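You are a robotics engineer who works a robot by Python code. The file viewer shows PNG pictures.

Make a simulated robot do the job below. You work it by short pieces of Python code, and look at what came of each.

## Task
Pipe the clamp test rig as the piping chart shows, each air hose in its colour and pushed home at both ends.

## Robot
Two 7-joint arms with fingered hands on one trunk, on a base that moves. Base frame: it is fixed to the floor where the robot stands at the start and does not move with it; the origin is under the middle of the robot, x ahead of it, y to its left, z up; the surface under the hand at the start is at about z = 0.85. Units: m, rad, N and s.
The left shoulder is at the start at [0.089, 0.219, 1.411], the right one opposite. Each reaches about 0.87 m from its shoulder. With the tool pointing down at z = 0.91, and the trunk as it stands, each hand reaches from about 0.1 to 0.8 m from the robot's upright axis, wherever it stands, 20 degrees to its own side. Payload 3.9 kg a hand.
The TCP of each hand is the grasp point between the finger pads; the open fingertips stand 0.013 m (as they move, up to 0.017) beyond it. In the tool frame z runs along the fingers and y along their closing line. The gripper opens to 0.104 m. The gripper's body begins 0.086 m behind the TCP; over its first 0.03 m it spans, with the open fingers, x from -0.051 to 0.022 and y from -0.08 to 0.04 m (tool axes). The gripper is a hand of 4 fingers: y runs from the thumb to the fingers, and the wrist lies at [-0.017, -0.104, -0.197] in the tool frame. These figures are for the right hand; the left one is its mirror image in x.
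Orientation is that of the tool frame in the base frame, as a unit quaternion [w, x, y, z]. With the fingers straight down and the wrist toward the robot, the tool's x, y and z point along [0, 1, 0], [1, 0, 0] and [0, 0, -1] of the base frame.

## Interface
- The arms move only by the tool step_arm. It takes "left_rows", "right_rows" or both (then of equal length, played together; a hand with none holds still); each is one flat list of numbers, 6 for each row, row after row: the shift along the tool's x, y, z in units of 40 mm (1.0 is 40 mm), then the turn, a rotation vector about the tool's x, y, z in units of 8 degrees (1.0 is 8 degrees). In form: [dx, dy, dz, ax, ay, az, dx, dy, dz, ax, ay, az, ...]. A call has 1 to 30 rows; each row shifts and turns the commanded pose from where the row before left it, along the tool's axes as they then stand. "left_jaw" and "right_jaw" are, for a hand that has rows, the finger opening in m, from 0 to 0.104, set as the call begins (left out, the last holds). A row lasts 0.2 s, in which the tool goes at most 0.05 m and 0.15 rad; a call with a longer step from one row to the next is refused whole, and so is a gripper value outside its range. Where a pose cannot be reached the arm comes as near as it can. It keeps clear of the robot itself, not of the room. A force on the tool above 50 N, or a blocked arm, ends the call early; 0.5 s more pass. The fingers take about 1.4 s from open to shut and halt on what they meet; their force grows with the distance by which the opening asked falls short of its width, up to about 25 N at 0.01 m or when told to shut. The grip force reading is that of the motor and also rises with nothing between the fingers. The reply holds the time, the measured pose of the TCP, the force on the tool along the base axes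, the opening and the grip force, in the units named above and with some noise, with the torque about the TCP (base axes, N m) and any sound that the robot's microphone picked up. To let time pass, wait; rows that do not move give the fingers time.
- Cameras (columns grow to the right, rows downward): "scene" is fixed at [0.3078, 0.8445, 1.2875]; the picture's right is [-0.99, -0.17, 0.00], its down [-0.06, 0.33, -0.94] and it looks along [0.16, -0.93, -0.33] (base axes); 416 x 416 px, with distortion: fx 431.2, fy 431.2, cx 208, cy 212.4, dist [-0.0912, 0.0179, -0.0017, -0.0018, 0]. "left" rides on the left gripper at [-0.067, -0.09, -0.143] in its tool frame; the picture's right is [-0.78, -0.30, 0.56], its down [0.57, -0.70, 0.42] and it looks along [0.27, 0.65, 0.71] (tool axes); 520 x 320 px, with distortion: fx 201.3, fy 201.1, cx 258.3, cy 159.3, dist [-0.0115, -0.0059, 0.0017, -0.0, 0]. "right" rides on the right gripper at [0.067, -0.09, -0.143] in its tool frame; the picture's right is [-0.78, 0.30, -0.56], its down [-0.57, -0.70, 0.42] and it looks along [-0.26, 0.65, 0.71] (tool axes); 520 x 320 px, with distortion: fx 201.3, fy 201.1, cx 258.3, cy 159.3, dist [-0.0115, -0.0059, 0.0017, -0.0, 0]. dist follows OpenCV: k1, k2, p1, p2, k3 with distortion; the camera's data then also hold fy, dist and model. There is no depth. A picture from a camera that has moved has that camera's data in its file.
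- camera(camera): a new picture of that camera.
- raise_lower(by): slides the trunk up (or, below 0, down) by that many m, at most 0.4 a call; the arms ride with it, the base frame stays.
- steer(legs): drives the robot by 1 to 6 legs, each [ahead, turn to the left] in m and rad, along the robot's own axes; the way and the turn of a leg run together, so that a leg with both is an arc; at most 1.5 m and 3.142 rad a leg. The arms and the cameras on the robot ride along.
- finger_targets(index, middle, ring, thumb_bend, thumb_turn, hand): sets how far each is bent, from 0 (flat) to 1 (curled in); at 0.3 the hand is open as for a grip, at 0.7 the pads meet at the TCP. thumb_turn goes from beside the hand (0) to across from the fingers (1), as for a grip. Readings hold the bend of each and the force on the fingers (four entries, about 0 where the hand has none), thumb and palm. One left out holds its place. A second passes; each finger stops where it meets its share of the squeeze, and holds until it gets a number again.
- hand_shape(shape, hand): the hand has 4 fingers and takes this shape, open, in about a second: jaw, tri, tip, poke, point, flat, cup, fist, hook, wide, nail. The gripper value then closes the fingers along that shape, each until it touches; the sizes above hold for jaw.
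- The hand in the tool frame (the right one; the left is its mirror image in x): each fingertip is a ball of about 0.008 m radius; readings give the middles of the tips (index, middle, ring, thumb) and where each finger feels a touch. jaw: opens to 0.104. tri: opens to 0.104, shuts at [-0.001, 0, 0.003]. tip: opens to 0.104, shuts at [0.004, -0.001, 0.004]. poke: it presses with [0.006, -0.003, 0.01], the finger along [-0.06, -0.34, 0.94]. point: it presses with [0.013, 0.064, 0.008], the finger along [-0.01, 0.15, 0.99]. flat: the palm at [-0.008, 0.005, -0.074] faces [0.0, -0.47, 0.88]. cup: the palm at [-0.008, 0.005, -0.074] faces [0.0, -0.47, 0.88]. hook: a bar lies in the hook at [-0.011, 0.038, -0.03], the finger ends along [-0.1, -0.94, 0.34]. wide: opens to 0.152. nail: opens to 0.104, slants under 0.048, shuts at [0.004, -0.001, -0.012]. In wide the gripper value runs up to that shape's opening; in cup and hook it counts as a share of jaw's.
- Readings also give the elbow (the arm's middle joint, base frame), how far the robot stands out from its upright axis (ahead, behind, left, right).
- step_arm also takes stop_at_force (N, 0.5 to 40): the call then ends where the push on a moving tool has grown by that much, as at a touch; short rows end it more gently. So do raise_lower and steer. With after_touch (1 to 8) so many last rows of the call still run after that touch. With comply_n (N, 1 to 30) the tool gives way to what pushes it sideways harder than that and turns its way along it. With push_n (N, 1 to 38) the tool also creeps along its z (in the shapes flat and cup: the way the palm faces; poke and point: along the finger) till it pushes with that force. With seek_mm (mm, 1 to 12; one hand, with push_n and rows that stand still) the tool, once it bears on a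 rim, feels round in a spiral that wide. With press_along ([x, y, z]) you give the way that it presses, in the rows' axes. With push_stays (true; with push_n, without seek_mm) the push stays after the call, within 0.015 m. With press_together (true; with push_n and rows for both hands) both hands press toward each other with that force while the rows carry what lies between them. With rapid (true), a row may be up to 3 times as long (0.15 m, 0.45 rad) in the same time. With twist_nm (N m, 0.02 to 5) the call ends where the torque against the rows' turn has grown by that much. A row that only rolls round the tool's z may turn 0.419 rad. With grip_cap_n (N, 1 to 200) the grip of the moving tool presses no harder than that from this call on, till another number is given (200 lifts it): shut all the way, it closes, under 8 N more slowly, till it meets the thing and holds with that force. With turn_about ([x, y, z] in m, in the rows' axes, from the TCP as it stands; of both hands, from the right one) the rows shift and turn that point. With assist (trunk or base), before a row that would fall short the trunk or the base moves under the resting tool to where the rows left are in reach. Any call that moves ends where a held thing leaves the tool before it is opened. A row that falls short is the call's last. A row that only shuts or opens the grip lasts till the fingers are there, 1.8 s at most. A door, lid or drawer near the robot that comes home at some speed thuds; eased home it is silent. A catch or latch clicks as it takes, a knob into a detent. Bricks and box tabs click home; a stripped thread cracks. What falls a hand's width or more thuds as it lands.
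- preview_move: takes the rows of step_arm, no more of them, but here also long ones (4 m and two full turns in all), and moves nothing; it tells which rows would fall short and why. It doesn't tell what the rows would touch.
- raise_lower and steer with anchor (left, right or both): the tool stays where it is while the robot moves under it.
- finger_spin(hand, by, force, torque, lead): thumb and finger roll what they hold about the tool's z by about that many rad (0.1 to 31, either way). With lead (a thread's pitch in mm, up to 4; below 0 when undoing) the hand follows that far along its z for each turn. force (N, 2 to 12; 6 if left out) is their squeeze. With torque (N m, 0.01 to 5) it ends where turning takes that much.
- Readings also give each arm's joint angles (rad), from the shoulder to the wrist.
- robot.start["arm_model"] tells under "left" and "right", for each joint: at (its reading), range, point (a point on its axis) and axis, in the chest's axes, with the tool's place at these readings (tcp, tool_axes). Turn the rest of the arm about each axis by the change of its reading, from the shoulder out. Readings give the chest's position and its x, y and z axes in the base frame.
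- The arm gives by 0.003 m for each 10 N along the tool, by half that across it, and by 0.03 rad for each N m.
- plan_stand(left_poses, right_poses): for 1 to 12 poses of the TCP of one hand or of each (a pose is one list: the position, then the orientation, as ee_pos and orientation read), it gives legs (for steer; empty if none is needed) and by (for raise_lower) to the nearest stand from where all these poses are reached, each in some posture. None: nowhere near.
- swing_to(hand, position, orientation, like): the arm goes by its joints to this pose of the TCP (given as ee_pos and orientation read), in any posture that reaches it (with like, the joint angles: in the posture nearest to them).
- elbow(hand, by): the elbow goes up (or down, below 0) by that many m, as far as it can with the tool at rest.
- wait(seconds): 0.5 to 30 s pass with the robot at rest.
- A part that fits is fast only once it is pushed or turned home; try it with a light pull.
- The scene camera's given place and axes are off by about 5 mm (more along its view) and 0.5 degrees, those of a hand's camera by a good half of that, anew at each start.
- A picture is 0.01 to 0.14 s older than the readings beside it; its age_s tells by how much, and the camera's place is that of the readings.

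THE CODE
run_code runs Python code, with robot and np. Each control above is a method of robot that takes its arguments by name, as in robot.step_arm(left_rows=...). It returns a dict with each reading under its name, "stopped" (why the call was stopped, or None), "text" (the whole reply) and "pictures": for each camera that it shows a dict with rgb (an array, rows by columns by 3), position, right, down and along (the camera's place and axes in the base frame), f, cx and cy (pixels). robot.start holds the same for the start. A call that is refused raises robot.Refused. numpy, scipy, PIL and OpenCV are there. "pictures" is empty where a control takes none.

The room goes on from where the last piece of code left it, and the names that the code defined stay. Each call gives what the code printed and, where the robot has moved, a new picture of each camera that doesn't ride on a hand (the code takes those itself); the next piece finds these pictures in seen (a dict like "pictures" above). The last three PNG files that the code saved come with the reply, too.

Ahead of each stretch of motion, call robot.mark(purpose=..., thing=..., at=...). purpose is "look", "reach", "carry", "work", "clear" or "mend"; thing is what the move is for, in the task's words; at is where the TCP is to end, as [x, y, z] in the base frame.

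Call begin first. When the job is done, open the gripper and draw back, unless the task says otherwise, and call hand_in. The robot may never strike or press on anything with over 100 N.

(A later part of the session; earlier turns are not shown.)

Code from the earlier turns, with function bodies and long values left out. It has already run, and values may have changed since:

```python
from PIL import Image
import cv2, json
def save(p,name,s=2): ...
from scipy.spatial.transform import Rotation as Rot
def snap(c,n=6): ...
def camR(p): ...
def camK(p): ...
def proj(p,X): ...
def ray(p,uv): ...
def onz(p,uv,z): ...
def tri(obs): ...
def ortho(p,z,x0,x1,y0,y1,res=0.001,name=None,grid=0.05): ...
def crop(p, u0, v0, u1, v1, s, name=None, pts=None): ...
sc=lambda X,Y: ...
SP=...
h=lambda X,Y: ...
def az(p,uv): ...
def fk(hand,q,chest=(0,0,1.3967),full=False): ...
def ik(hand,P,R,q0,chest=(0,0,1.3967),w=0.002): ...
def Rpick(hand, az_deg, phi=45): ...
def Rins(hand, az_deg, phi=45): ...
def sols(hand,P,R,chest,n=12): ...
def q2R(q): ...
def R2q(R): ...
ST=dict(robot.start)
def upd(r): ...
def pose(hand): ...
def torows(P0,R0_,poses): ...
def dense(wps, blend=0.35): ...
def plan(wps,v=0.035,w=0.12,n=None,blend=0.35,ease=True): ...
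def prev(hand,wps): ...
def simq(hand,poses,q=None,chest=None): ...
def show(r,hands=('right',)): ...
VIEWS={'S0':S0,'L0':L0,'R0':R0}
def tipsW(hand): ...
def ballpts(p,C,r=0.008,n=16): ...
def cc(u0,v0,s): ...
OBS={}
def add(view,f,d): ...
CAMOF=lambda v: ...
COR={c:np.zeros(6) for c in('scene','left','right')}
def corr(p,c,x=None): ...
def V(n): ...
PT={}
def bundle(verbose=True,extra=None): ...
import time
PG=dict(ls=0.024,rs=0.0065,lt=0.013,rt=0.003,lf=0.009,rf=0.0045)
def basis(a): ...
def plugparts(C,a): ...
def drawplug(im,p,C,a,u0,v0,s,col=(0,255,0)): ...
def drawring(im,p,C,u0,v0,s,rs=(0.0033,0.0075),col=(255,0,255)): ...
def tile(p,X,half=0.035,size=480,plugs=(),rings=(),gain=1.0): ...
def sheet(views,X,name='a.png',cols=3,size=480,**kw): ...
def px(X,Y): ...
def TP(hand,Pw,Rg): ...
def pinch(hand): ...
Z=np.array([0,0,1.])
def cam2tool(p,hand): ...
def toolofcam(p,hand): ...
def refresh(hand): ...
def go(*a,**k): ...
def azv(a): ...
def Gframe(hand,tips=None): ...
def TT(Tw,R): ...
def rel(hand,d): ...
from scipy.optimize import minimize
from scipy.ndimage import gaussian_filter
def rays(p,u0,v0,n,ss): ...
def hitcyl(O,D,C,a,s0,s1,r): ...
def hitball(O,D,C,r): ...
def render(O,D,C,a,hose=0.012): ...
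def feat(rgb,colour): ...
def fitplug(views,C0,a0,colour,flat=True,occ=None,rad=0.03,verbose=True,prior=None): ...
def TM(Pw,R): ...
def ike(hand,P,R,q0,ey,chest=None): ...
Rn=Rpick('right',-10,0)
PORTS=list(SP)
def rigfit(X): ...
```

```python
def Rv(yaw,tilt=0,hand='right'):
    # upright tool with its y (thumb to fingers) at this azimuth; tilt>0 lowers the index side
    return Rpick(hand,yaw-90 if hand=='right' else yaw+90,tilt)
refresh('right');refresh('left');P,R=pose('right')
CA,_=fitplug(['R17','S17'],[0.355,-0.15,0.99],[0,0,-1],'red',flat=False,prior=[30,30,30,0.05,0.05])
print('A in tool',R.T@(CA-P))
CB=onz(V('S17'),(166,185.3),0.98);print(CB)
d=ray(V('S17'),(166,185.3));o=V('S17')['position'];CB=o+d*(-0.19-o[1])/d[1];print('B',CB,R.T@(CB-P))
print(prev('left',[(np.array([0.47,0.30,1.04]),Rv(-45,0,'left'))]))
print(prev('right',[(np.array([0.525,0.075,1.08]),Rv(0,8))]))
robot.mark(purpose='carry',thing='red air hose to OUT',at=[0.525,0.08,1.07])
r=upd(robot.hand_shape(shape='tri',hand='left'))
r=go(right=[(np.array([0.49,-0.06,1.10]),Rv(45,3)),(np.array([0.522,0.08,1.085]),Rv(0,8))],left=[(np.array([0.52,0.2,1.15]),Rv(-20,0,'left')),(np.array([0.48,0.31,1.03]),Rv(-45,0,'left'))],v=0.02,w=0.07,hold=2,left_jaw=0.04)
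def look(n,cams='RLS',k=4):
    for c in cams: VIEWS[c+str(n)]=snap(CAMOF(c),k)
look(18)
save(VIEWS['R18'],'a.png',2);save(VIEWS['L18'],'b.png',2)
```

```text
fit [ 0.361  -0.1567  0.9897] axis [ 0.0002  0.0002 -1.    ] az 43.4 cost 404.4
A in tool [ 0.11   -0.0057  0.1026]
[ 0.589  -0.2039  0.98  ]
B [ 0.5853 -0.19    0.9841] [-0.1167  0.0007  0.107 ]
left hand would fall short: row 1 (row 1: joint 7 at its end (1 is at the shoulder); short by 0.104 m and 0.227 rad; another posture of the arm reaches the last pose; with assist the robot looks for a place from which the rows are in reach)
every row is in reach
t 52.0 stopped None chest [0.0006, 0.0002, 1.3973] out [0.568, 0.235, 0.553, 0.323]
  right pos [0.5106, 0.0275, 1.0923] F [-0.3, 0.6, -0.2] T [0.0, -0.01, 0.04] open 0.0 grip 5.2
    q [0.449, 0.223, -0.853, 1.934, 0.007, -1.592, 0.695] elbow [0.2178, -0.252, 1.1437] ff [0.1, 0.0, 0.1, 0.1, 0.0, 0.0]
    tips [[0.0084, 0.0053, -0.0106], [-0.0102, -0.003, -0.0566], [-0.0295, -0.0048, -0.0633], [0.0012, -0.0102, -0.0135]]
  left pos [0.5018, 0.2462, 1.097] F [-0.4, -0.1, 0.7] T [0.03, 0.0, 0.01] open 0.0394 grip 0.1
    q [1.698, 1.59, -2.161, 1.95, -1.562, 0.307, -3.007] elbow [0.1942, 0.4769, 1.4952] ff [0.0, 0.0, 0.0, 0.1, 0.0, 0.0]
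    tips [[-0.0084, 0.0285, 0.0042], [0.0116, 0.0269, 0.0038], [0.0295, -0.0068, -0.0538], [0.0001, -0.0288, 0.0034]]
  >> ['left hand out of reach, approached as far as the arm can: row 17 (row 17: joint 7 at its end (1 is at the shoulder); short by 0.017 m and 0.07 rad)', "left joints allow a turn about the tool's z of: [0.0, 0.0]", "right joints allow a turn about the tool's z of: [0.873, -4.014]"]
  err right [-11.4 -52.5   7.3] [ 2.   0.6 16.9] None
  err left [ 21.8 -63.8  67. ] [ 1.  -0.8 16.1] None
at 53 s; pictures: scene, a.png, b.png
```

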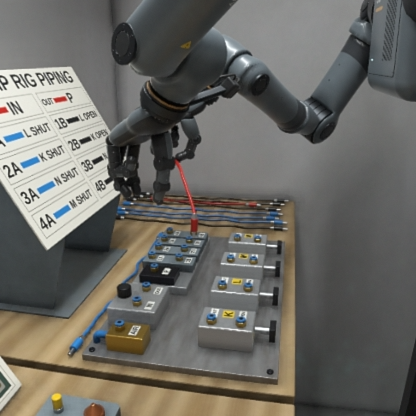

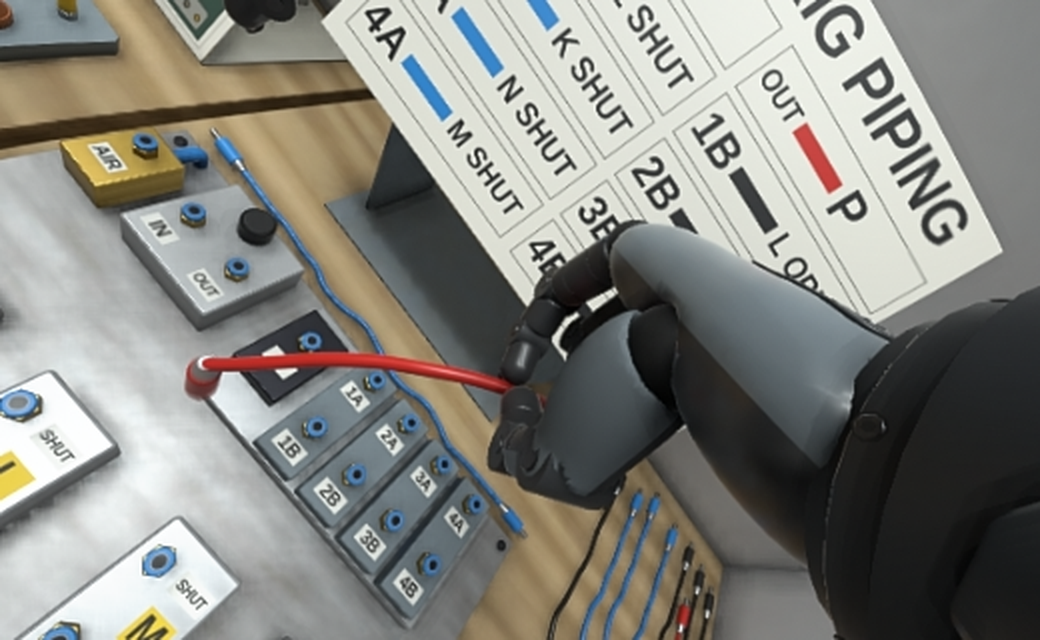

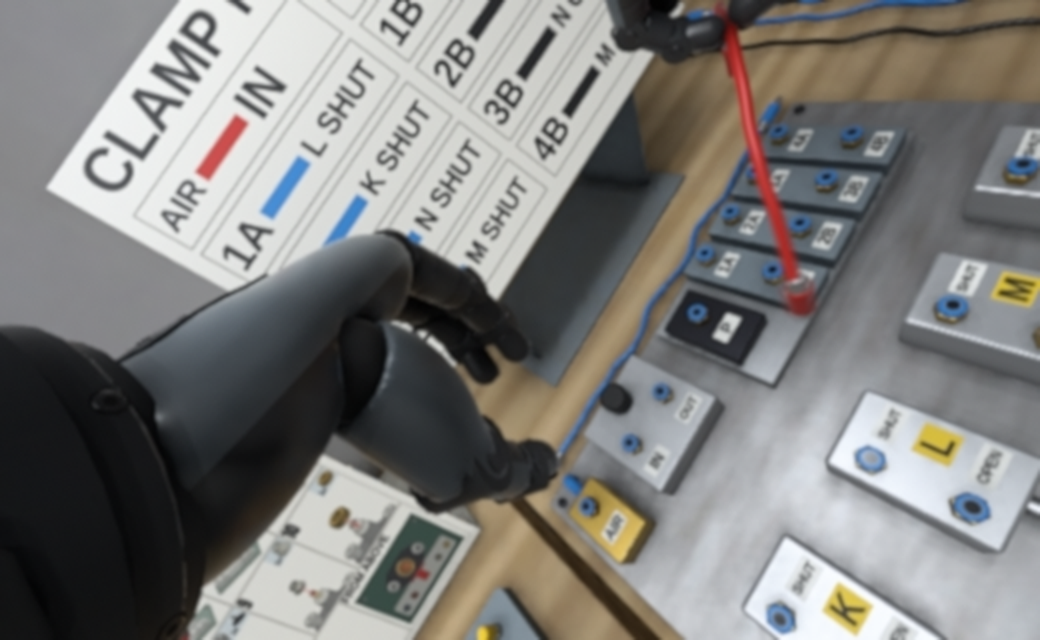

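```python
q0=np.array(ST['left_joint angles']);ch=np.array(ST['chest position'])
Pl,Rl=np.array([0.47,0.32,1.03]),Rv(-45,0,'left')
for ey in(0.40,0.45):
    q,e,el=ike('left',Pl,Rl,np.array([0.2,0.6,-0.5,1.9,0.8,-1.3,0]),ey);print(ey,q,e,el)
    for t in np.linspace(0,1,7):
        p,R,pts=fk('left',q0+(q-q0)*t,ch,True);print('   tcp',p.round(3),'wrist',pts[5].round(3),'elbow',pts[3].round(3))
```

```text
0.4 [-0.1334  0.6482  0.0731  2.0599  1.037  -1.325  -0.5678] 1.790120284730292e-06 [0.0611 0.4001 1.1669]
   tcp [0.502 0.247 1.099] wrist [0.416 0.309 1.295] elbow [0.196 0.476 1.496]
   tcp [0.532 0.074 1.181] wrist [0.434 0.232 1.303] elbow [0.236 0.467 1.456]
   tcp [0.586 0.01  1.291] wrist [0.445 0.181 1.317] elbow [0.256 0.458 1.395]
   tcp [0.659 0.076 1.331] wrist [0.459 0.174 1.328] elbow [0.248 0.449 1.324]
   tcp [0.683 0.198 1.251] wrist [0.472 0.218 1.321] elbow [0.211 0.438 1.255]
   tcp [0.609 0.287 1.116] wrist [0.464 0.302 1.284] elbow [0.146 0.423 1.199]
   tcp [0.47 0.32 1.03] wrist [0.408 0.406 1.227] elbow [0.061 0.4   1.167]
0.45 [-0.1595  0.9007 -0.0341  2.0689  1.1707 -1.1205 -0.4696] 2.0468135615367127e-06 [0.0586 0.4498 1.2157]
   tcp [0.502 0.247 1.099] wrist [0.416 0.309 1.295] elbow [0.196 0.476 1.496]
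   tcp [0.532 0.096 1.172] wrist [0.433 0.248 1.302] elbow [0.225 0.472 1.458]
   tcp [0.591 0.049 1.265] wrist [0.446 0.213 1.31 ] elbow [0.237 0.47  1.406]
   tcp [0.659 0.115 1.29 ] wrist [0.46  0.214 1.313] elbow [0.227 0.469 1.346]
   tcp [0.672 0.225 1.213] wrist [0.468 0.253 1.299] elbow [0.192 0.466 1.288]
   tcp [0.597 0.3   1.096] wrist [0.456 0.322 1.267] elbow [0.135 0.461 1.242]
   tcp [0.47 0.32 1.03] wrist [0.408 0.406 1.227] elbow [0.059 0.45  1.216]
at 53 s; pictures: none, as the robot has not moved
```

```python
def handpts(hand,p,R):
    m=1 if hand=='right' else -1
    L=np.array([[0,0.04,0],[0,-0.04,0],[-0.05*m,0.04,-0.03],[0.08*m,-0.09,-0.143],[0,0.05,-0.07]]);return p+L@R.T
for Pl,Rl in((np.array([0.47,0.32,1.03]),Rv(-45,0,'left')),(np.array([0.45,0.38,1.10]),Rv(-45,0,'left')),(np.array([0.42,0.42,1.12]),Rv(-20,0,'left'))):
  for ey,seed in((0.45,[0.2,0.6,-0.5,1.9,0.8,-1.3,0]),(0.505,[0.3,1.3,-0.8,1.9,1.2,-0.8,0]),(0.5,[1.0,1.6,-1.5,1.9,1.5,-0.4,0])):
    q,e,el=ike('left',Pl,Rl,np.array(seed),ey)
    H=np.array([handpts('left',*fk('left',q0+(q-q0)*t,ch)) for t in np.linspace(0,1,21)])
    print(Pl,q.round(2),round(e,4),el.round(2),'min y',H[...,1].min().round(3),'max x',H[...,0].max().round(3),'chart gap',((0.64+(H[...,2]-1.016)*0.62-H[...,0]).min()).round(3),'min z',H[...,2].min().round(3))
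```

```text
[0.47 0.32 1.03] [-0.16  0.9  -0.03  2.07  1.17 -1.12 -0.47] 0.0 [0.06 0.45 1.22] min y 0.04 max x 0.684 chart gap 0.062 min z 1.03
[0.47 0.32 1.03] [-0.07  1.38 -0.33  2.09  1.4  -0.7  -0.33] 0.0 [0.09 0.51 1.33] min y 0.104 max x 0.656 chart gap 0.073 min z 1.03
[0.47 0.32 1.03] [ 1.    1.71 -1.61  2.13  1.61 -0.28 -0.28] 0.0 [0.15 0.5  1.45] min y 0.149 max x 0.63 chart gap 0.101 min z 1.03
[0.45 0.38 1.1 ] [-0.21  0.87  0.28  2.11  1.32 -1.37 -0.56] 0.0 [0.04 0.45 1.22] min y 0.033 max x 0.703 chart gap 0.089 min z 1.099
[0.45 0.38 1.1 ] [ 0.45  1.94 -0.87  2.12  2.21 -0.48 -0.77] 0.0 [0.1  0.5  1.49] min y 0.167 max x 0.651 chart gap 0.113 min z 1.099
[0.45 0.38 1.1 ] [ 1.07  1.94 -1.51  2.14  2.15 -0.49 -0.76] 0.0 [0.1  0.5  1.49] min y 0.17 max x 0.65 chart gap 0.115 min z 1.099
[0.42 0.42 1.12] [-0.44  0.88  0.42  2.27  1.14 -1.24 -0.16] 0.0 [-0.01  0.45  1.23] min y 0.022 max x 0.67 chart gap 0.127 min z 1.099
[0.42 0.42 1.12] [-0.79  1.35  0.49  2.25  1.35 -0.78 -0.  ] 0.0 [-0.02  0.5   1.37] min y 0.087 max x 0.639 chart gap 0.127 min z 1.099
[0.42 0.42 1.12] [ 1.45  2.19 -2.    2.33  1.48 -0.38  0.03] 0.0 [0.02 0.49 1.49] min y 0.179 max x 0.602 chart gap 0.15 min z 1.099
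at 53 s; pictures: none, as the robot has not moved
```

```python
robot.mark(purpose='mend',thing='left wrist at its joint end',at=[0.47,0.32,1.03])
Pl,Rl=np.array([0.47,0.32,1.03]),Rv(-45,0,'left')
r=upd(robot.swing_to(hand='left',position=Pl.tolist(),orientation=R2q(Rl),like=[1.,1.71,-1.61,2.13,1.61,-0.28,-0.28]));show(r,('left',))
r=upd(robot.elbow(hand='left',by=-0.25));show(r,('left',))
_go2=go
def go(right=None,left=None,check=True,**k):
    if check:
        wp={hd:x for hd,x in(('right',right),('left',left)) if x is not None}
        for hd in wp: refresh(hd)
        N=min(30,max(len(plan([pose(hd)]+x,0.04,0.14)) for hd,x in wp.items()))
        t=robot.preview_move(**{hd+'_rows':torows(*pose(hd),plan([pose(hd)]+x,n=N,blend=k.get('blend',0.35))) for hd,x in wp.items()})['text']
        if not t.startswith('every row is in reach'): raise RuntimeError(t)
    return _go2(right=right,left=left,**k)
robot.mark(purpose='carry',thing='red air hose to OUT',at=[0.522,0.08,1.07])
r=go(right=[(np.array([0.520,0.078,1.062]),Rv(0,8))],v=0.015,w=0.07,hold=3)
look(19)
save(VIEWS['R19'],'a.png',2);save(VIEWS['L19'],'b.png',2)
```

```text
t 56.8 stopped None chest [-0.0003, -0.0007, 1.3971] out [0.558, 0.235, 0.576, 0.323]
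  left pos [0.4687, 0.3203, 1.0295] F [-0.4, 0.3, -0.9] T [0.01, 0.0, 0.01] open 0.0393 grip 0.1
    q [0.96, 1.707, -1.566, 2.124, 1.641, -0.286, -0.312] elbow [0.1527, 0.5015, 1.4457] ff [0.1, 0.0, 0.0, 0.0, 0.0, 0.0]
    tips [[-0.0084, 0.0285, 0.0042], [0.0116, 0.0269, 0.0038], [0.0295, -0.0068, -0.0538], [0.0001, -0.0288, 0.0034]]
t 59.4 stopped None chest [-0.0005, -0.0005, 1.3962] out [0.558, 0.235, 0.513, 0.324]
  left pos [0.4713, 0.319, 1.0299] F [0.3, -0.1, 0.0] T [-0.01, 0.02, -0.04] open 0.0393 grip 0.2
    q [-0.155, 0.829, 0.002, 2.065, 1.145, -1.18, -0.503] elbow [0.058, 0.4368, 1.2022] ff [0.0, 0.0, 0.0, 0.0, 0.0, 0.0]
    tips [[-0.0084, 0.0285, 0.0042], [0.0116, 0.0269, 0.0038], [0.0295, -0.0068, -0.0538], [0.0001, -0.0288, 0.0034]]
t 61.5 stopped None chest [0.0007, -0.0, 1.3976] out [0.571, 0.235, 0.515, 0.289]
  right pos [0.5215, 0.0795, 1.0628] F [-0.6, -0.1, 0.4] T [-0.02, -0.03, -0.03] open 0.0 grip 4.8
    q [0.62, 0.091, -1.019, 1.628, -0.073, -1.679, 1.103] elbow [0.2547, -0.2073, 1.1675] ff [0.0, 0.0, 0.0, 0.0, 0.0, 0.0]
    tips [[0.0084, 0.0053, -0.0106], [-0.0102, -0.003, -0.0566], [-0.0295, -0.0048, -0.0633], [0.0012, -0.0102, -0.0135]]
  >> ["right joints allow a turn about the tool's z of: [0.698, -2.793]"]
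  err right [1.5 1.5 0.8] [-0.1 -0.1  0.3] None
at 62 s; pictures: scene, a.png, b.png
```

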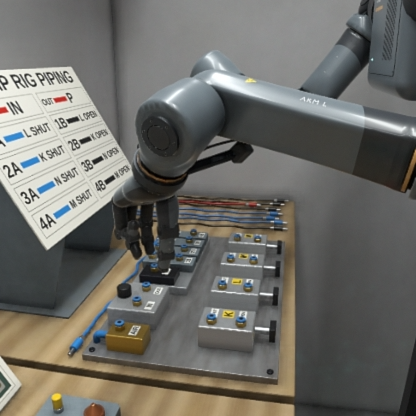

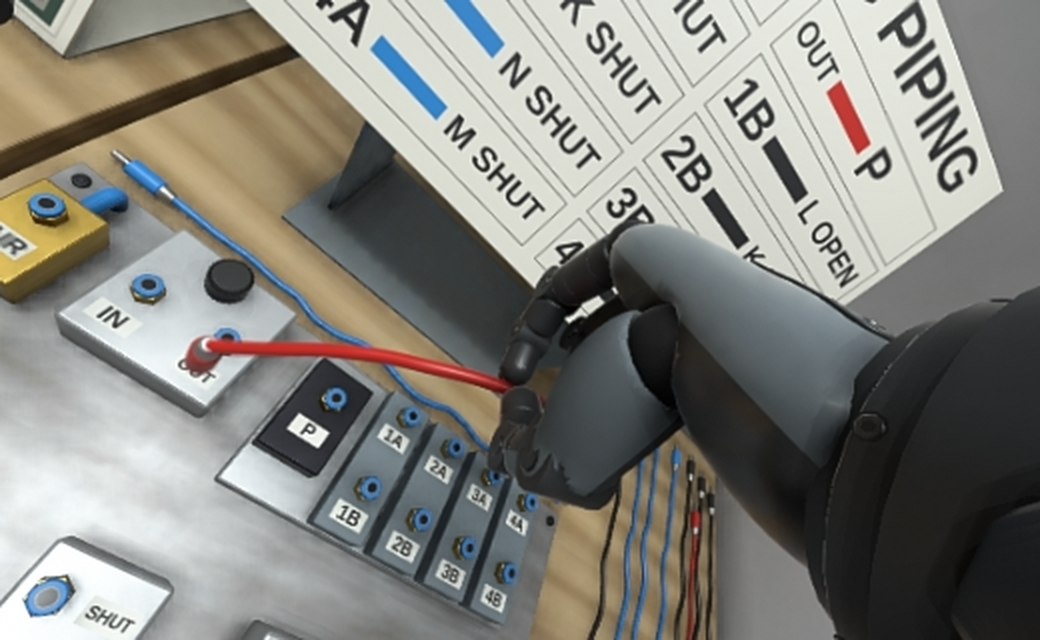

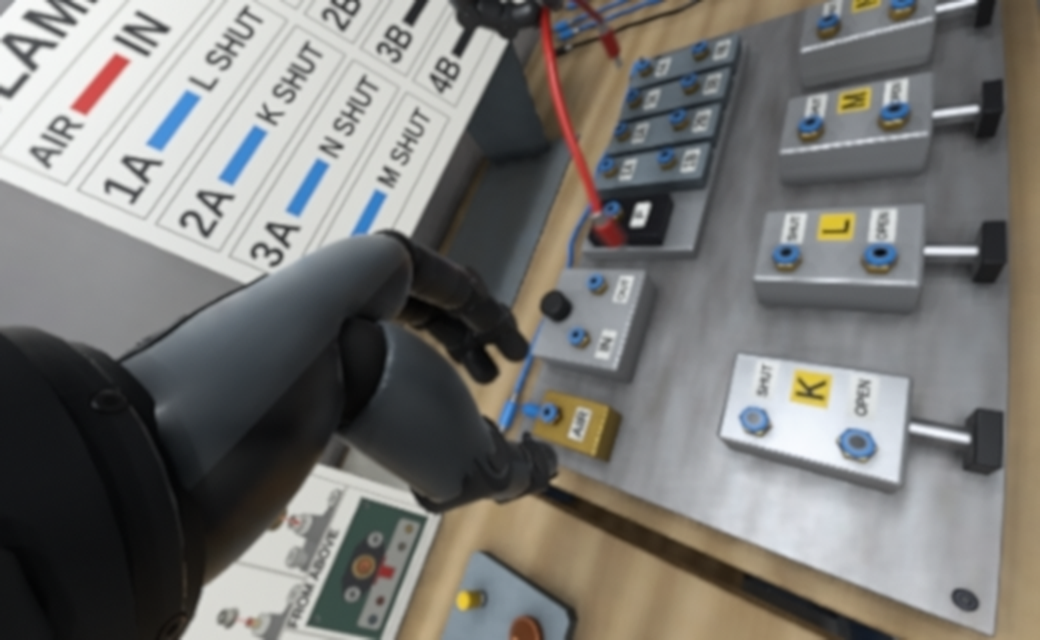

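```python
def findport(v,X,rad=0.012,ro=0.0066,ri=0.003,hh=0.0035):
    p=V(v);uv=proj(p,X)[0];d=(X-p['position'])@camR(p)[2];n=int(max(10,2*rad*p['f']/d))+2;H,W=p['rgb'].shape[:2]
    u0=int(round(uv[0]-n/2));v0=int(round(uv[1]-n/2))
    if u0<0 or v0<0 or u0+n>W or v0+n>H: return None
    ss=6;D=rays(p,u0,v0,n,ss);O=p['position']
    t=hitcyl(O,D,X,Z,-hh,0,ro);tt=(X[2]-O[2])/D[:,2];hole=np.linalg.norm(O+D*tt[:,None]-X,axis=1)<ri
    M=(np.isfinite(t)&~hole).reshape(n*ss,n*ss).astype(np.float32);M=gaussian_filter(M,ss*{'R':0.65,'S':0.7,'L':1.15}[v[0]])
    x=p['rgb'][v0:v0+n,u0:u0+n].astype(np.float32);F=np.clip(x[...,2]-x[...,0]-15,0,None)
    def cost(s):
        m=cv2.warpAffine(M,np.float32([[1,0,s[0]*ss],[0,1,s[1]*ss]]),M.shape[::-1]).reshape(n,ss,n,ss).mean((1,3))
        return -np.sum(m*F)/(np.linalg.norm(m)*np.linalg.norm(F)+1e-6)
    best=min(((cost((a,b)),a,b) for a in np.arange(-3,3.1,.75) for b in np.arange(-3,3.1,.75)))
    s=minimize(cost,best[1:],method='Nelder-Mead',options=dict(initial_simplex=np.array(best[1:])+np.array([[0,0],[.4,0],[0,.4]]),xatol=0.02,fatol=1e-4))
    return uv+s.x,-s.fun,s.x
def addports(v,skip=(),thr=0.92,only=None):
    out={}
    for k in (only or PORTS):
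        if k in skip: continue
        f=findport(v,PT[k])
        if f is not None and f[1]>thr: OBS[(v,k)]=tuple(f[0]);out[k]=f[2].round(1).tolist()
    print(v,out)
addports('R19',skip=('OUT','3A','4A'));addports('L19',skip=('P','AIR'));addports('R18',skip=('P','1A'));addports('L18',skip=('3A','1B','4A'))
addports('R17',skip=('4A','3A','2A','4B'));addports('R14',only=['NS','4B','3B','2B','1B','3A','2A','1A']);addports('S0',skip=('1A','2A','3A','4A'));addports('L0',only=['1A','2A','3A','4A','2B','3B'])
bundle(extra=rigfit)
```

```text
R19 {'AIR': [-2.7, -0.2], 'IN': [-1.8, -0.1], 'P': [-1.7, 0.4], '2A': [-1.1, 0.5], '1B': [-1.7, 0.7], '2B': [-1.4, 0.7], '3B': [-1.3, 0.9], '4B': [-1.3, 1.1], 'LS': [-4.4, 0.5]}
L19 {'IN': [-0.8, 0.7], 'OUT': [-0.7, 1.2], '1A': [-0.9, 0.5], '3A': [0.0, 0.1], '4A': [-1.8, 2.0], '1B': [-0.6, 0.9], '2B': [-0.4, 0.7], '3B': [-0.5, 0.7], 'KS': [-1.4, 2.5], 'KO': [-1.3, 3.3], 'LS': [-1.1, 1.8], 'LO': [-0.9, 2.3], 'MS': [-0.8, 1.2], 'MO': [-0.6, 1.5]}
R18 {'IN': [-0.4, -0.3], 'OUT': [-0.9, -0.9], '2A': [-0.3, 0.1], '1B': [-0.6, 0.2], '2B': [-0.6, 0.4], '3B': [-0.4, 0.7], '4B': [-0.5, 0.9], 'MS': [-1.4, 0.5]}
L18 {'IN': [0.3, -0.0], 'OUT': [-0.1, 0.6], 'P': [0.4, 0.3], '2A': [0.6, -0.0], '2B': [0.8, 0.1], '3B': [0.8, 0.0], '4B': [0.8, 0.2], 'KS': [-0.7, 1.5], 'LS': [-0.2, 1.2], 'LO': [-0.1, 1.8], 'MS': [0.4, 0.7]}
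R17 {'OUT': [0.9, -1.0], 'P': [0.8, -0.7], '1A': [0.7, -0.4], '1B': [0.7, -0.8], '2B': [0.8, -0.5], '3B': [0.9, -0.5], 'LS': [0.8, -1.1], 'LO': [0.8, -1.4], 'MS': [0.8, -0.9], 'MO': [0.9, -1.1], 'NS': [0.6, -0.3], 'NO': [0.4, -0.6]}
R14 {'NS': [0.1, -0.7], '4B': [0.6, -0.5], '3B': [0.6, -0.6], '2B': [0.5, -0.7], '1B': [0.4, -0.8]}
S0 {'AIR': [-0.0, -0.6], 'IN': [-0.0, -0.8], 'OUT': [-0.4, -0.5], 'P': [0.1, -0.9], '1B': [-0.0, -1.0], '2B': [-0.2, -1.2], '3B': [-0.1, -1.3], 'KS': [-0.0, -0.2], 'KO': [0.2, -0.2], 'LS': [-0.2, -0.8], 'LO': [0.2, -0.7], 'MS': [-0.1, -1.0], 'MO': [0.1, -1.2]}
L0 {'1A': [-0.7, -0.4], '2A': [-0.4, 0.0], '3A': [-0.2, -0.3], '4A': [-0.2, -0.3], '2B': [-0.3, 0.1], '3B': [-0.4, 0.2]}
{'scene': array([ 0.002 ,  0.0021, -0.0024,  0.0007, -0.0038, -0.0001]), 'left': array([ 0.0032, -0.0026, -0.0026,  0.0022, -0.005 , -0.0052]), 'right': array([ 0.0011,  0.0011, -0.005 , -0.0006, -0.0018,  0.0013])}
L0 rms 0.31 {'b0tip': [-0.0, -0.8]}
L18 rms 0.13 {}
L19 rms 0.42 {'4A': [1.5, -1.4]}
R0 rms 0.36 {'2A': [-0.2, -1.3]}
R1 rms 0.36 {'chartL': [-0.2, -1.5]}
R14 rms 0.32 {}
R17 rms 0.36 {'KS': [0.8, -0.5]}
R18 rms 0.13 {}
R19 rms 0.15 {}
S0 rms 0.35 {'2A': [-0.0, -1.0], '3B': [0.1, 0.9], 'NS': [0.1, -0.9]}
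1A [0.5533 0.0612 0.9114]
1B [0.4954 0.0624 0.9115]
2A [0.5524 0.0152 0.9113]
2B [0.4945 0.0164 0.9115]
3A [ 0.5515 -0.0308  0.9113]
3B [ 0.4936 -0.0296  0.9115]
4A [ 0.5506 -0.0767  0.9113]
4B [ 0.4927 -0.0756  0.9115]
AIR [0.5344 0.306  0.9046]
IN [0.5271 0.2414 0.9114]
KO [0.3478 0.28   0.9154]
KS [0.3939 0.2789 0.9154]
LO [0.3456 0.1703 0.9154]
LS [0.3917 0.1692 0.9154]
MO [0.3434 0.0606 0.9154]
MS [0.3895 0.0595 0.9154]
NO [ 0.3412 -0.0491  0.9154]
NS [ 0.3873 -0.0502  0.9154]
OUT [0.5261 0.1915 0.9115]
P [0.5325 0.1164 0.9119]
b0tip [ 0.5955 -0.1704  0.8583]
chartL [0.6444 0.3021 1.017 ]
chartR [ 0.6365 -0.1205  1.0161]
plFR [ 0.5764 -0.1586  0.8627]
r1tip [ 0.6464 -0.2338  0.8574]
screwFL [0.2985 0.3349 0.8635]
screwFR [ 0.5653 -0.1471  0.8648]
stand [ 0.655 -0.06   0.853]
standL [0.6599 0.2391 0.8528]
subc [ 0.5676 -0.1077  0.8784]
v4c [ 0.5659 -0.095   0.8974]
at 62 s; pictures: none, as the robot has not moved
```

```python
def findport(v,X,rad=0.012,ro=0.0066,ri=0.003,hh=0.0035):
    p=V(v);uv=proj(p,X)[0];d=(X-p['position'])@camR(p)[2];n=int(max(10,2*rad*p['f']/d))+2;H,W=p['rgb'].shape[:2]
    u0=int(round(uv[0]-n/2));v0=int(round(uv[1]-n/2))
    if u0<0 or v0<0 or u0+n>W or v0+n>H: return None
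    ss=6;D=rays(p,u0,v0,n,ss);O=p['position']
    t=hitcyl(O,D,X,Z,-hh,0,ro);tt=(X[2]-O[2])/D[:,2];rr=np.linalg.norm(O+D*tt[:,None]-X,axis=1)
    M=np.where(rr<ri,0.1,np.where(rr<ro,1.,0.3*np.isfinite(t))).reshape(n*ss,n*ss).astype(np.float32);M=gaussian_filter(M,ss*{'R':0.65,'S':0.7,'L':1.15}[v[0]])
    x=p['rgb'][v0:v0+n,u0:u0+n].astype(np.float32);F=np.clip(x[...,2]-x[...,0]-15,0,None)
    def cost(s):
        m=cv2.warpAffine(M,np.float32([[1,0,s[0]*ss],[0,1,s[1]*ss]]),M.shape[::-1]).reshape(n,ss,n,ss).mean((1,3))
        return -np.sum(m*F)/(np.linalg.norm(m)*np.linalg.norm(F)+1e-6)
    best=min(((cost((a,b)),a,b) for a in np.arange(-3,3.1,.75) for b in np.arange(-3,3.1,.75)))
    s=minimize(cost,best[1:],method='Nelder-Mead',options=dict(initial_simplex=np.array(best[1:])+np.array([[0,0],[.4,0],[0,.4]]),xatol=0.02,fatol=1e-4))
    return uv+s.x,-s.fun,s.x
def addports(v,skip=(),thr=0.92,only=None,quiet=True):
    out={}
    for k in (only or PORTS):
        if k in skip: continue
        f=findport(v,PT[k])
        if f is not None and f[1]>thr: OBS[(v,k)]=tuple(f[0]);out[k]=f[2].round(1).tolist()
    if not quiet: print(v,out)
OBS.pop(('L19','4A'));OBS.pop(('R1','chartL'));OBS.pop(('R0','2A'))
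addports('R19',skip=('OUT','3A','4A'));addports('L19',skip=('P','AIR','4A','1A','2A','3A'));addports('R18',skip=('P','1A'));addports('L18',skip=('3A','1B','4A'))
addports('R17',skip=('4A','3A','2A','4B'));addports('R14',only=['NS','4B','3B','2B','1B','3A','2A','1A']);addports('S0',skip=('1A','2A','3A','4A'));addports('L0',only=['1A','2A','3A','4A','2B','3B'])
bundle(extra=rigfit,verbose=False);print(COR);print({k:PT[k].round(4).tolist() for k in('OUT','P','AIR','IN','1A','4B','KO','NS')})
X,e=tri([(V('R19'),(100.5,177)),(V('L19'),(304,115))]);print(X,e)
CA,aA=fitplug(['R19','L19'],X,[0,0,-1],'red',flat=False,prior=[30,30,30,0.05,0.05])
P,R=refresh('right');print('A in tool',R.T@(CA-P),'offset to OUT',CA-PT['OUT'])
sheet(['R19','L19'],CA-Z*0.02,plugs=[(CA,aA)],rings=[PT['OUT'],PT['P']],size=600,half=0.05)
```

```text
{'scene': array([ 0.0035, -0.001 , -0.0021,  0.0041, -0.0026, -0.0006]), 'left': array([ 0.003 , -0.002 , -0.0041,  0.0013, -0.0036, -0.0041]), 'right': array([ 0.0014,  0.    , -0.0057,  0.0017, -0.001 ,  0.0023])}
{'OUT': [0.5256, 0.192, 0.911], 'P': [0.532, 0.1169, 0.9115], 'AIR': [0.5339, 0.3063, 0.9045], 'IN': [0.5266, 0.2419, 0.911], '1A': [0.5531, 0.0615, 0.9111], '4B': [0.4923, -0.0754, 0.911], 'KO': [0.3471, 0.2804, 0.9148], 'NS': [0.3869, -0.0501, 0.9149]}
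[0.489  0.1883 0.9734] [array([-0.8,  2.1]), array([-1.5,  0.3])]
fit [0.4904 0.1837 0.9703] axis [ 0.0019  0.0021 -1.    ] az 48.6 cost 300.2
A in tool [ 0.116  -0.0294  0.0749] offset to OUT [-0.0352 -0.0082  0.0593]
at 64 s; pictures: a.png
```

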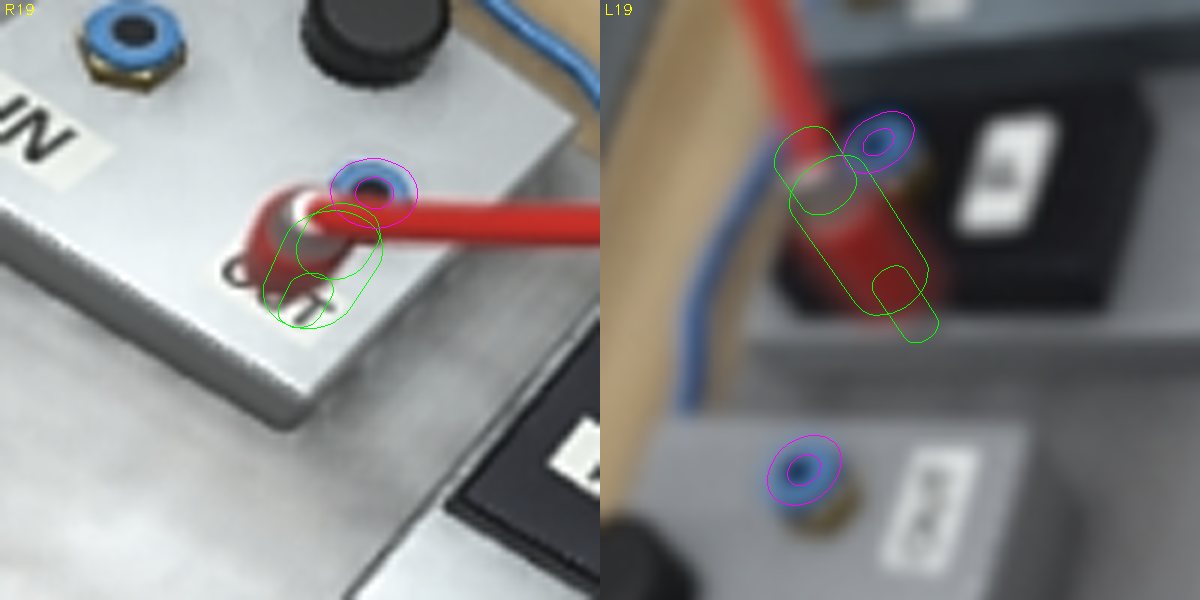

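```python
ims=[]
for i in range(6):
    r=robot.camera(camera='right');p=r['pictures']['right'];VIEWS['Rt']=p
    im,_=tile(V('Rt'),np.array([0.505,0.19,0.95]),size=300,half=0.06,rings=[PT['OUT']]);ims.append(im);time.sleep(0.15)
Image.fromarray(np.vstack([np.hstack(ims[:3]),np.hstack(ims[3:])])).save('a.png')
```

```text
at 64 s; pictures: a.png
```

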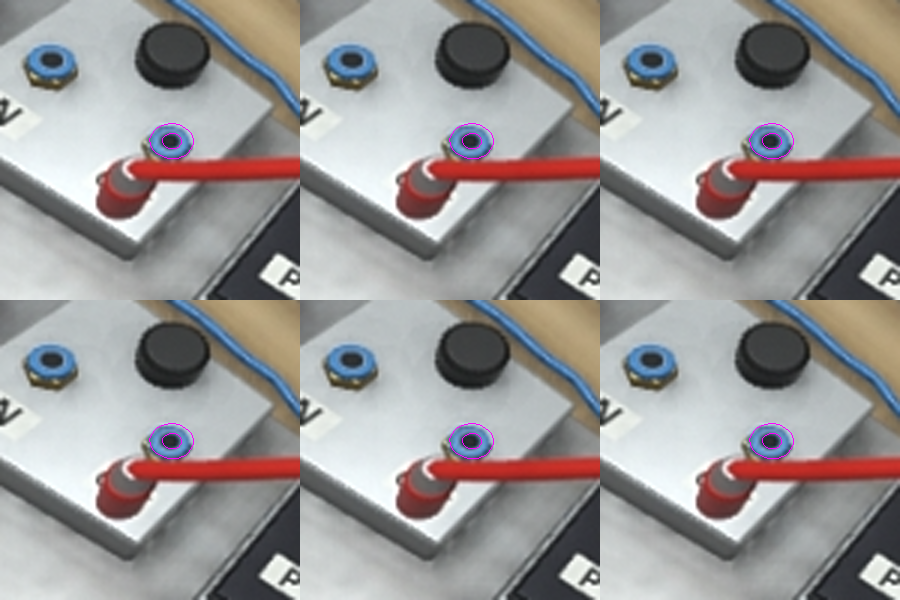

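```python
def render2(O,D,C,a,hd):
    g=PG;h2=g['ls']/2;J=C-a*(h2+g['lf'])
    col=hitcyl(O,D,C,a,-h2,h2,g['rs'])
    if hd is not None: col=np.minimum(col,hitcyl(O,D,J,hd,0,0.05,0.0024))
    met=hitcyl(O,D,C,a,h2,h2+g['lt'],g['rt'])
    for k,r in enumerate((0.0050,0.0042,0.0034)): met=np.minimum(met,hitcyl(O,D,C,a,-h2-g['lf']*(k+1)/3,-h2,r))
    return col,met
def fithang(views,C0,colour,hd0,rad=0.024,tilt=False,verbose=True,zsig=None,wts=None):
    C0=np.array(C0,float);hd0,hu,hw=basis(hd0)
    for it,(ex,st) in enumerate(((1.5,3),(0,0.8))):
        data=[]
        for v in views:
            p=V(v);uv=proj(p,C0)[0];d=(C0-p['position'])@camR(p)[2];n=int(max(14,2*rad*p['f']/d));ss=3 if n<45 else 2
            u0=int(uv[0]-n/2);v0=int(uv[1]-n/2);big=cv2.copyMakeBorder(p['rgb'],200,200,200,200,cv2.BORDER_REPLICATE)
            F=feat(big[v0+200:v0+200+n,u0+200:u0+200+n],colour);data.append((p['position'],rays(p,u0,v0,n,ss),gaussian_filter(F,ex) if ex else F,n,ss,{'R':0.6,'S':0.7,'L':1.2}[v[0]]))
        def un(x):
            hd=hd0+0.1*(x[3]*hu+x[4]*hw);a=np.array([x[5]*.03,x[6]*.03,-1.]) if tilt else -Z
            return C0+x[:3]*0.001,a/np.linalg.norm(a),hd/np.linalg.norm(hd)
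        def cost(x):
            C,a,hd=un(x);c=0
            for O,D,F,n,ss,sg in data:
                col,met=render2(O,D,C,a,hd);m=gaussian_filter(((col<met)&np.isfinite(col)).reshape(n,ss,n,ss).mean((1,3)),np.hypot(sg,ex));c+=np.sum((m-F)**2)
            return c+0.1*(x[3]**2+x[4]**2)+((x[2]/zsig)**2 if zsig else 0)
        k=7 if tilt else 5;x=np.zeros(k)
        s=minimize(cost,x,method='Nelder-Mead',options=dict(initial_simplex=np.vstack([x,x+st*np.eye(k)]),xatol=0.04,fatol=0.02,maxfev=500))
        C0,a,hd0=un(s.x);hd0,hu,hw=basis(hd0)
    if verbose: print('hang',C0,a if tilt else '',hd0.round(2),'cost',round(s.fun,1))
    return C0,a
look(20,'RL',2)
CA,aA=fithang(['R20','L20'],[0.49,0.186,0.971],'red',[0.15,-0.6,0.75])
for i in range(3):
    upd(robot.wait(seconds=0.5));look(21,'RL',1);CA,aA=fithang(['R21','L21'],CA,'red',[0.15,-0.6,0.75])
P,R=refresh('right');print('A in tool',R.T@(CA-P),'offset to OUT',CA-PT['OUT'])
sheet(['R21','L21'],CA-Z*0.01,plugs=[(CA,aA)],rings=[PT['OUT'],PT['P']],size=600,half=0.04)
```

```text
hang [0.4859 0.186  0.9711]  [ 0.23 -0.73  0.64] cost 51.0
hang [0.4872 0.1862 0.9708]  [ 0.17 -0.7   0.7 ] cost 50.5
hang [0.4882 0.1866 0.9703]  [ 0.18 -0.71  0.68] cost 53.6
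hang [0.4883 0.1864 0.9704]  [ 0.14 -0.67  0.72] cost 53.4
A in tool [ 0.1187 -0.0315  0.0745] offset to OUT [-0.0373 -0.0055  0.0594]
at 67 s; pictures: scene, a.png
```

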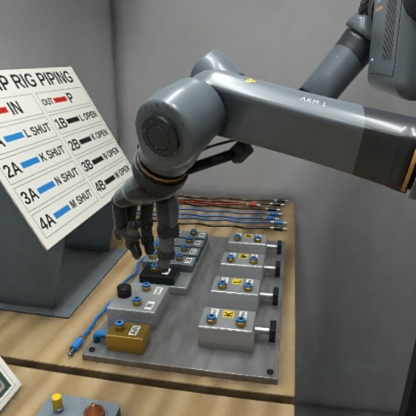

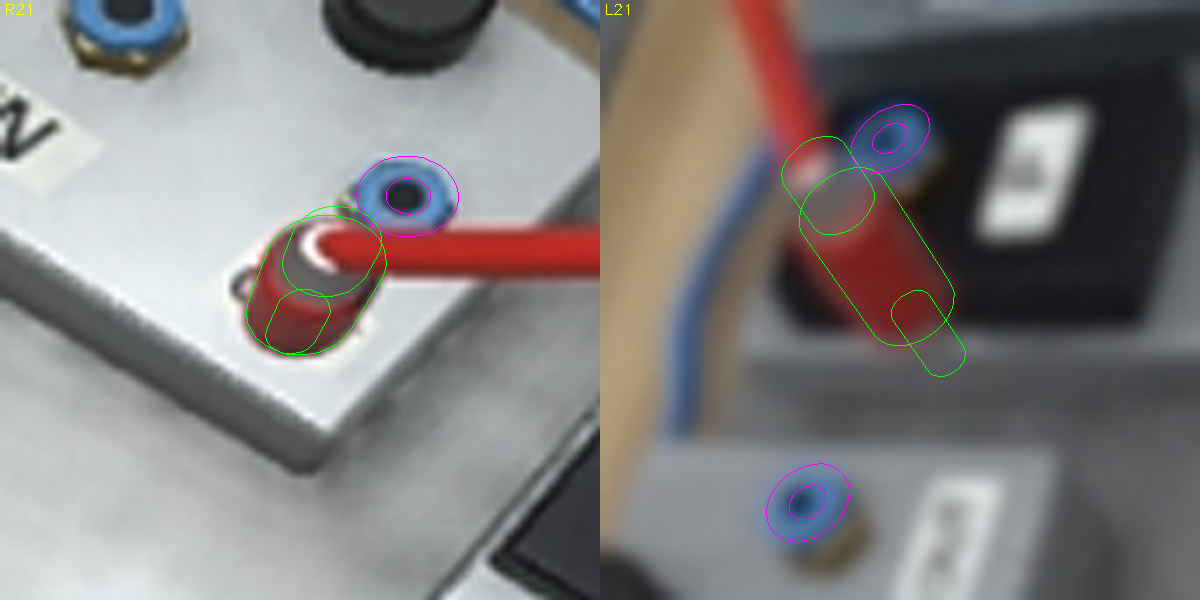

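```python
def smooth(right=None,left=None,n=10,hold=0,blend=0.35,check=True,quiet=True,**kw):
    wp={k:x for k,x in (('right',right),('left',left)) if x is not None};rows={}
    for k,x in wp.items():
        refresh(k);Dn=[pose(k)]+plan([pose(k)]+x,n=400,blend=blend,ease=False)
        t=np.arange(1,n+1)/n;s=t-np.sin(2*np.pi*t)/(2*np.pi)
        rows[k]=torows(*pose(k),[Dn[int(round(a*400))] for a in s])+[0.]*6*hold
    tot=n+hold;nc=int(np.ceil(tot/30));m=int(np.ceil(tot/nc))
    if check:
        t=robot.preview_move(**{k+'_rows':torows(*pose(k),plan([pose(k)]+x,n=min(n,25),blend=blend)) for k,x in wp.items()})['text']
        if not t.startswith('every row is in reach'): raise RuntimeError(t)
    for i in range(0,tot,m):
        r=upd(robot.step_arm(**{k+'_rows':rows[k][6*i:6*(i+m)] for k in wp},**kw))
        if r['stopped']: break
    brief(r,tuple(wp),quiet)
    for k,x in wp.items():
        P,R=refresh(k);e=(P-np.array(x[-1][0]))*1000;a=np.degrees(Rot.from_matrix(R@x[-1][1].T).as_rotvec())
        if np.linalg.norm(e)>3 or np.linalg.norm(a)>2: print('  err',k,e.round(1),a.round(1))
    return r
def brief(r,hands,quiet=False):
    known=('left_','right_','t:','trunk travel','robot x','stands out','chest ','left joints allow','right joints allow')
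    ex=[l for l in r['text'].split('\n') if not l.startswith(known)]
    if ex: print('  >>',ex)
    if r['stands out'][3]>0.505: print('  ELBOW near wall',r['stands out'][3])
    if not quiet:
        for hd in hands: print(' ',r['t'],hd,r[hd+'_ee_pos'],'F',r[hd+'_force'],'open',r[hd+'_opening'],'grip',r[hd+'_grasp_force'],'ff',r[hd+'_finger forces'])
tgt=PT['OUT']+Z*(0.025+0.004)
smooth(right=[rel('right',tgt-CA)],n=12,hold=2)
CA=tgt.copy()
for i in range(4):
    upd(robot.wait(seconds=0.5));look(22,'RL',1);CA,aA=fithang(['R22','L22'],CA,'red',[0.15,-0.6,0.75]);print(ST['t'],(CA-tgt)*1000)
sheet(['R22','L22'],CA-Z*0.01,plugs=[(CA,aA)],rings=[PT['OUT']],size=600,half=0.04)
```

```text
hang [0.5263 0.1918 0.9393]  [ 0.17 -0.75  0.64] cost 78.6
70.7 [ 0.7303 -0.1025 -0.7574]
hang [0.5241 0.1915 0.94  ]  [ 0.16 -0.69  0.7 ] cost 58.8
73.3 [-1.5356 -0.468  -0.0483]
hang [0.5248 0.1917 0.939 ]  [ 0.16 -0.72  0.67] cost 60.6
73.8 [-0.8561 -0.2991 -1.0285]
hang [0.5245 0.1916 0.9391]  [ 0.16 -0.69  0.71] cost 59.5
74.3 [-1.1303 -0.3656 -0.9415]
at 74 s; pictures: scene, a.png
```

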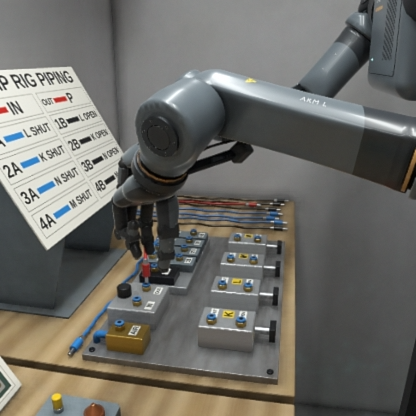

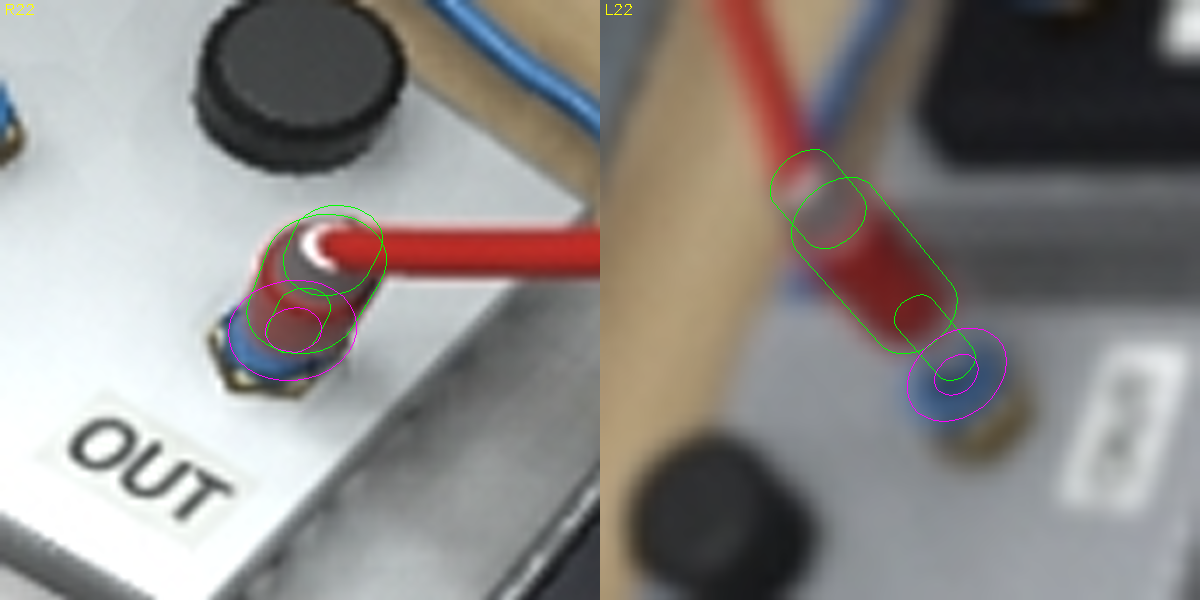

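```python
robot.mark(purpose='work',thing='red air hose into OUT',at=[float(x) for x in pose('right')[0]-Z*0.014])
smooth(right=[rel('right',[0.0008,0.0004,-0.001]),rel('right',[0.0008,0.0004,-0.014])],n=10,hold=3)
time.sleep(1);look(23,'RLS',3)
CA,aA=fithang(['R23','L23'],PT['OUT']+Z*0.02,'red',[0.15,-0.6,0.75],tilt=True);print('tip',(CA+aA*0.025-PT['OUT'])*1000)
sheet(['R23','L23','S23'],PT['OUT']+Z*0.02,plugs=[(CA,aA)],rings=[PT['OUT']],size=500,half=0.04)
```

```text
hang [0.5266 0.1949 0.933 ] [ 0.0956 -0.0607 -0.9936] [ 0.41 -0.84  0.35] cost 50.0
tip [ 3.3809  1.4636 -2.8233]
at 78 s; pictures: scene, a.png
```

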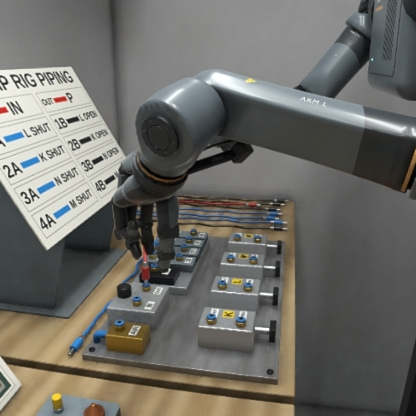

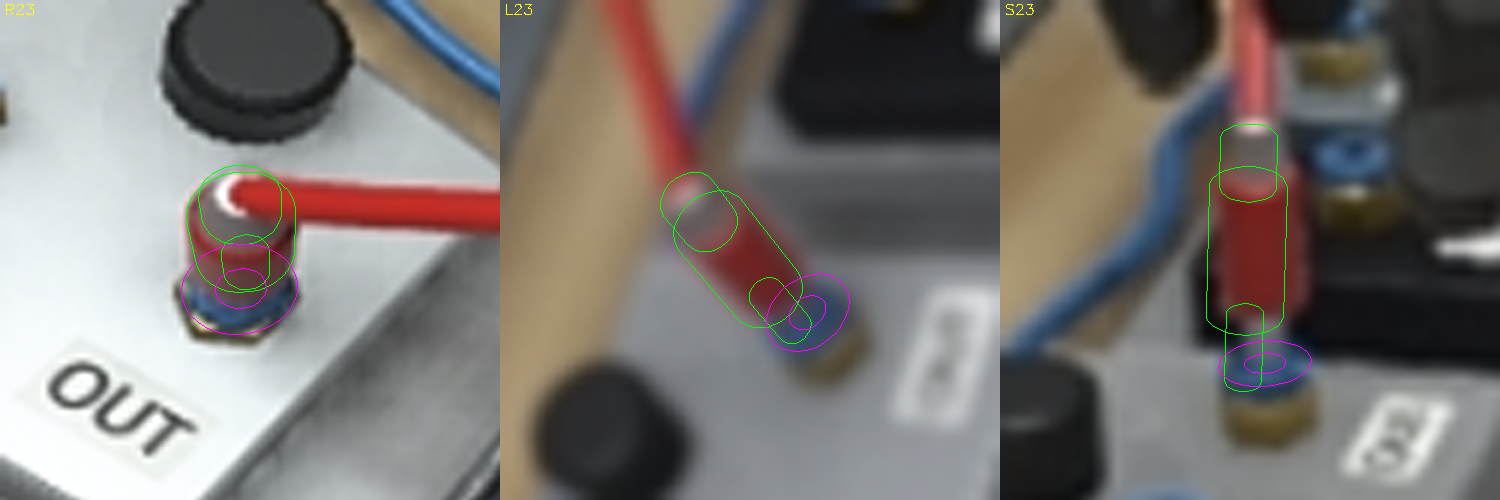

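```python
smooth(right=[rel('right',[0.0,-0.008,-0.012])],n=6,hold=2)
time.sleep(1);look(24,'RLS',3)
CA,aA=fithang(['R24','L24','S24'],PT['OUT']+Z*0.02,'red',[0.15,-0.7,0.6],tilt=True);print('tip',(CA+aA*0.025-PT['OUT'])*1000)
sheet(['R24','L24','S24'],PT['OUT']+Z*0.02,plugs=[(CA,aA)],rings=[PT['OUT']],size=500,half=0.04)
```

```text
hang [0.5241 0.1951 0.9346] [ 0.0843 -0.031  -0.996 ] [ 0.13 -0.73  0.67] cost 75.0
tip [ 0.5709  2.3808 -1.3675]
at 80 s; pictures: scene, a.png
```

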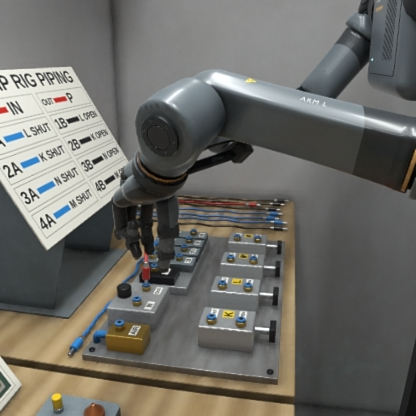

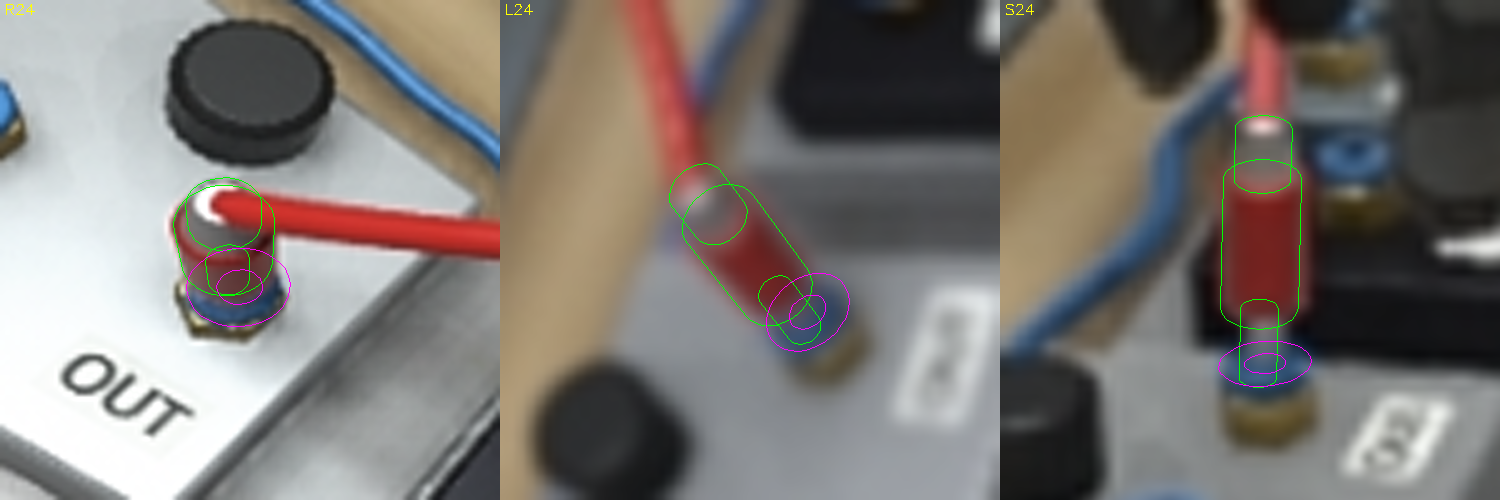

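```python
VC=np.array([0.0016,0.0022,0.004])
def LV(Pw,R): return np.array(Pw,float)-R@VC,R
Rl=Rv(-30,0,'left');G=PT['OUT']+Z*0.028
robot.mark(purpose='reach',thing='red plug at OUT',at=[float(x) for x in G])
r=smooth(left=[LV(G+[-0.01,0.025,0.06],Rl),LV(G+Z*0.03,Rl),LV(G,Rl)],n=12,hold=1,left_jaw=0.032,quiet=False)
look(25,'RLS',3)
print(tipsW('left'))
sheet(['R25','L25','S25'],PT['OUT']+Z*0.02,rings=[PT['OUT']],size=500,half=0.05,gain=1.3)
```

```text
83.3 left [0.5223, 0.1928, 0.9415] F [-0.3, 1.1, -1.0] open 0.0323 grip 0.1 ff [0.0, 0.0, 0.1, 0.0, 0.0, 0.0]
[[0.5375 0.1712 0.9376]
 [0.5475 0.1889 0.9385]
 [0.531  0.2194 0.9955]
 [0.5009 0.2029 0.9383]]
at 83 s; pictures: scene, a.png
```

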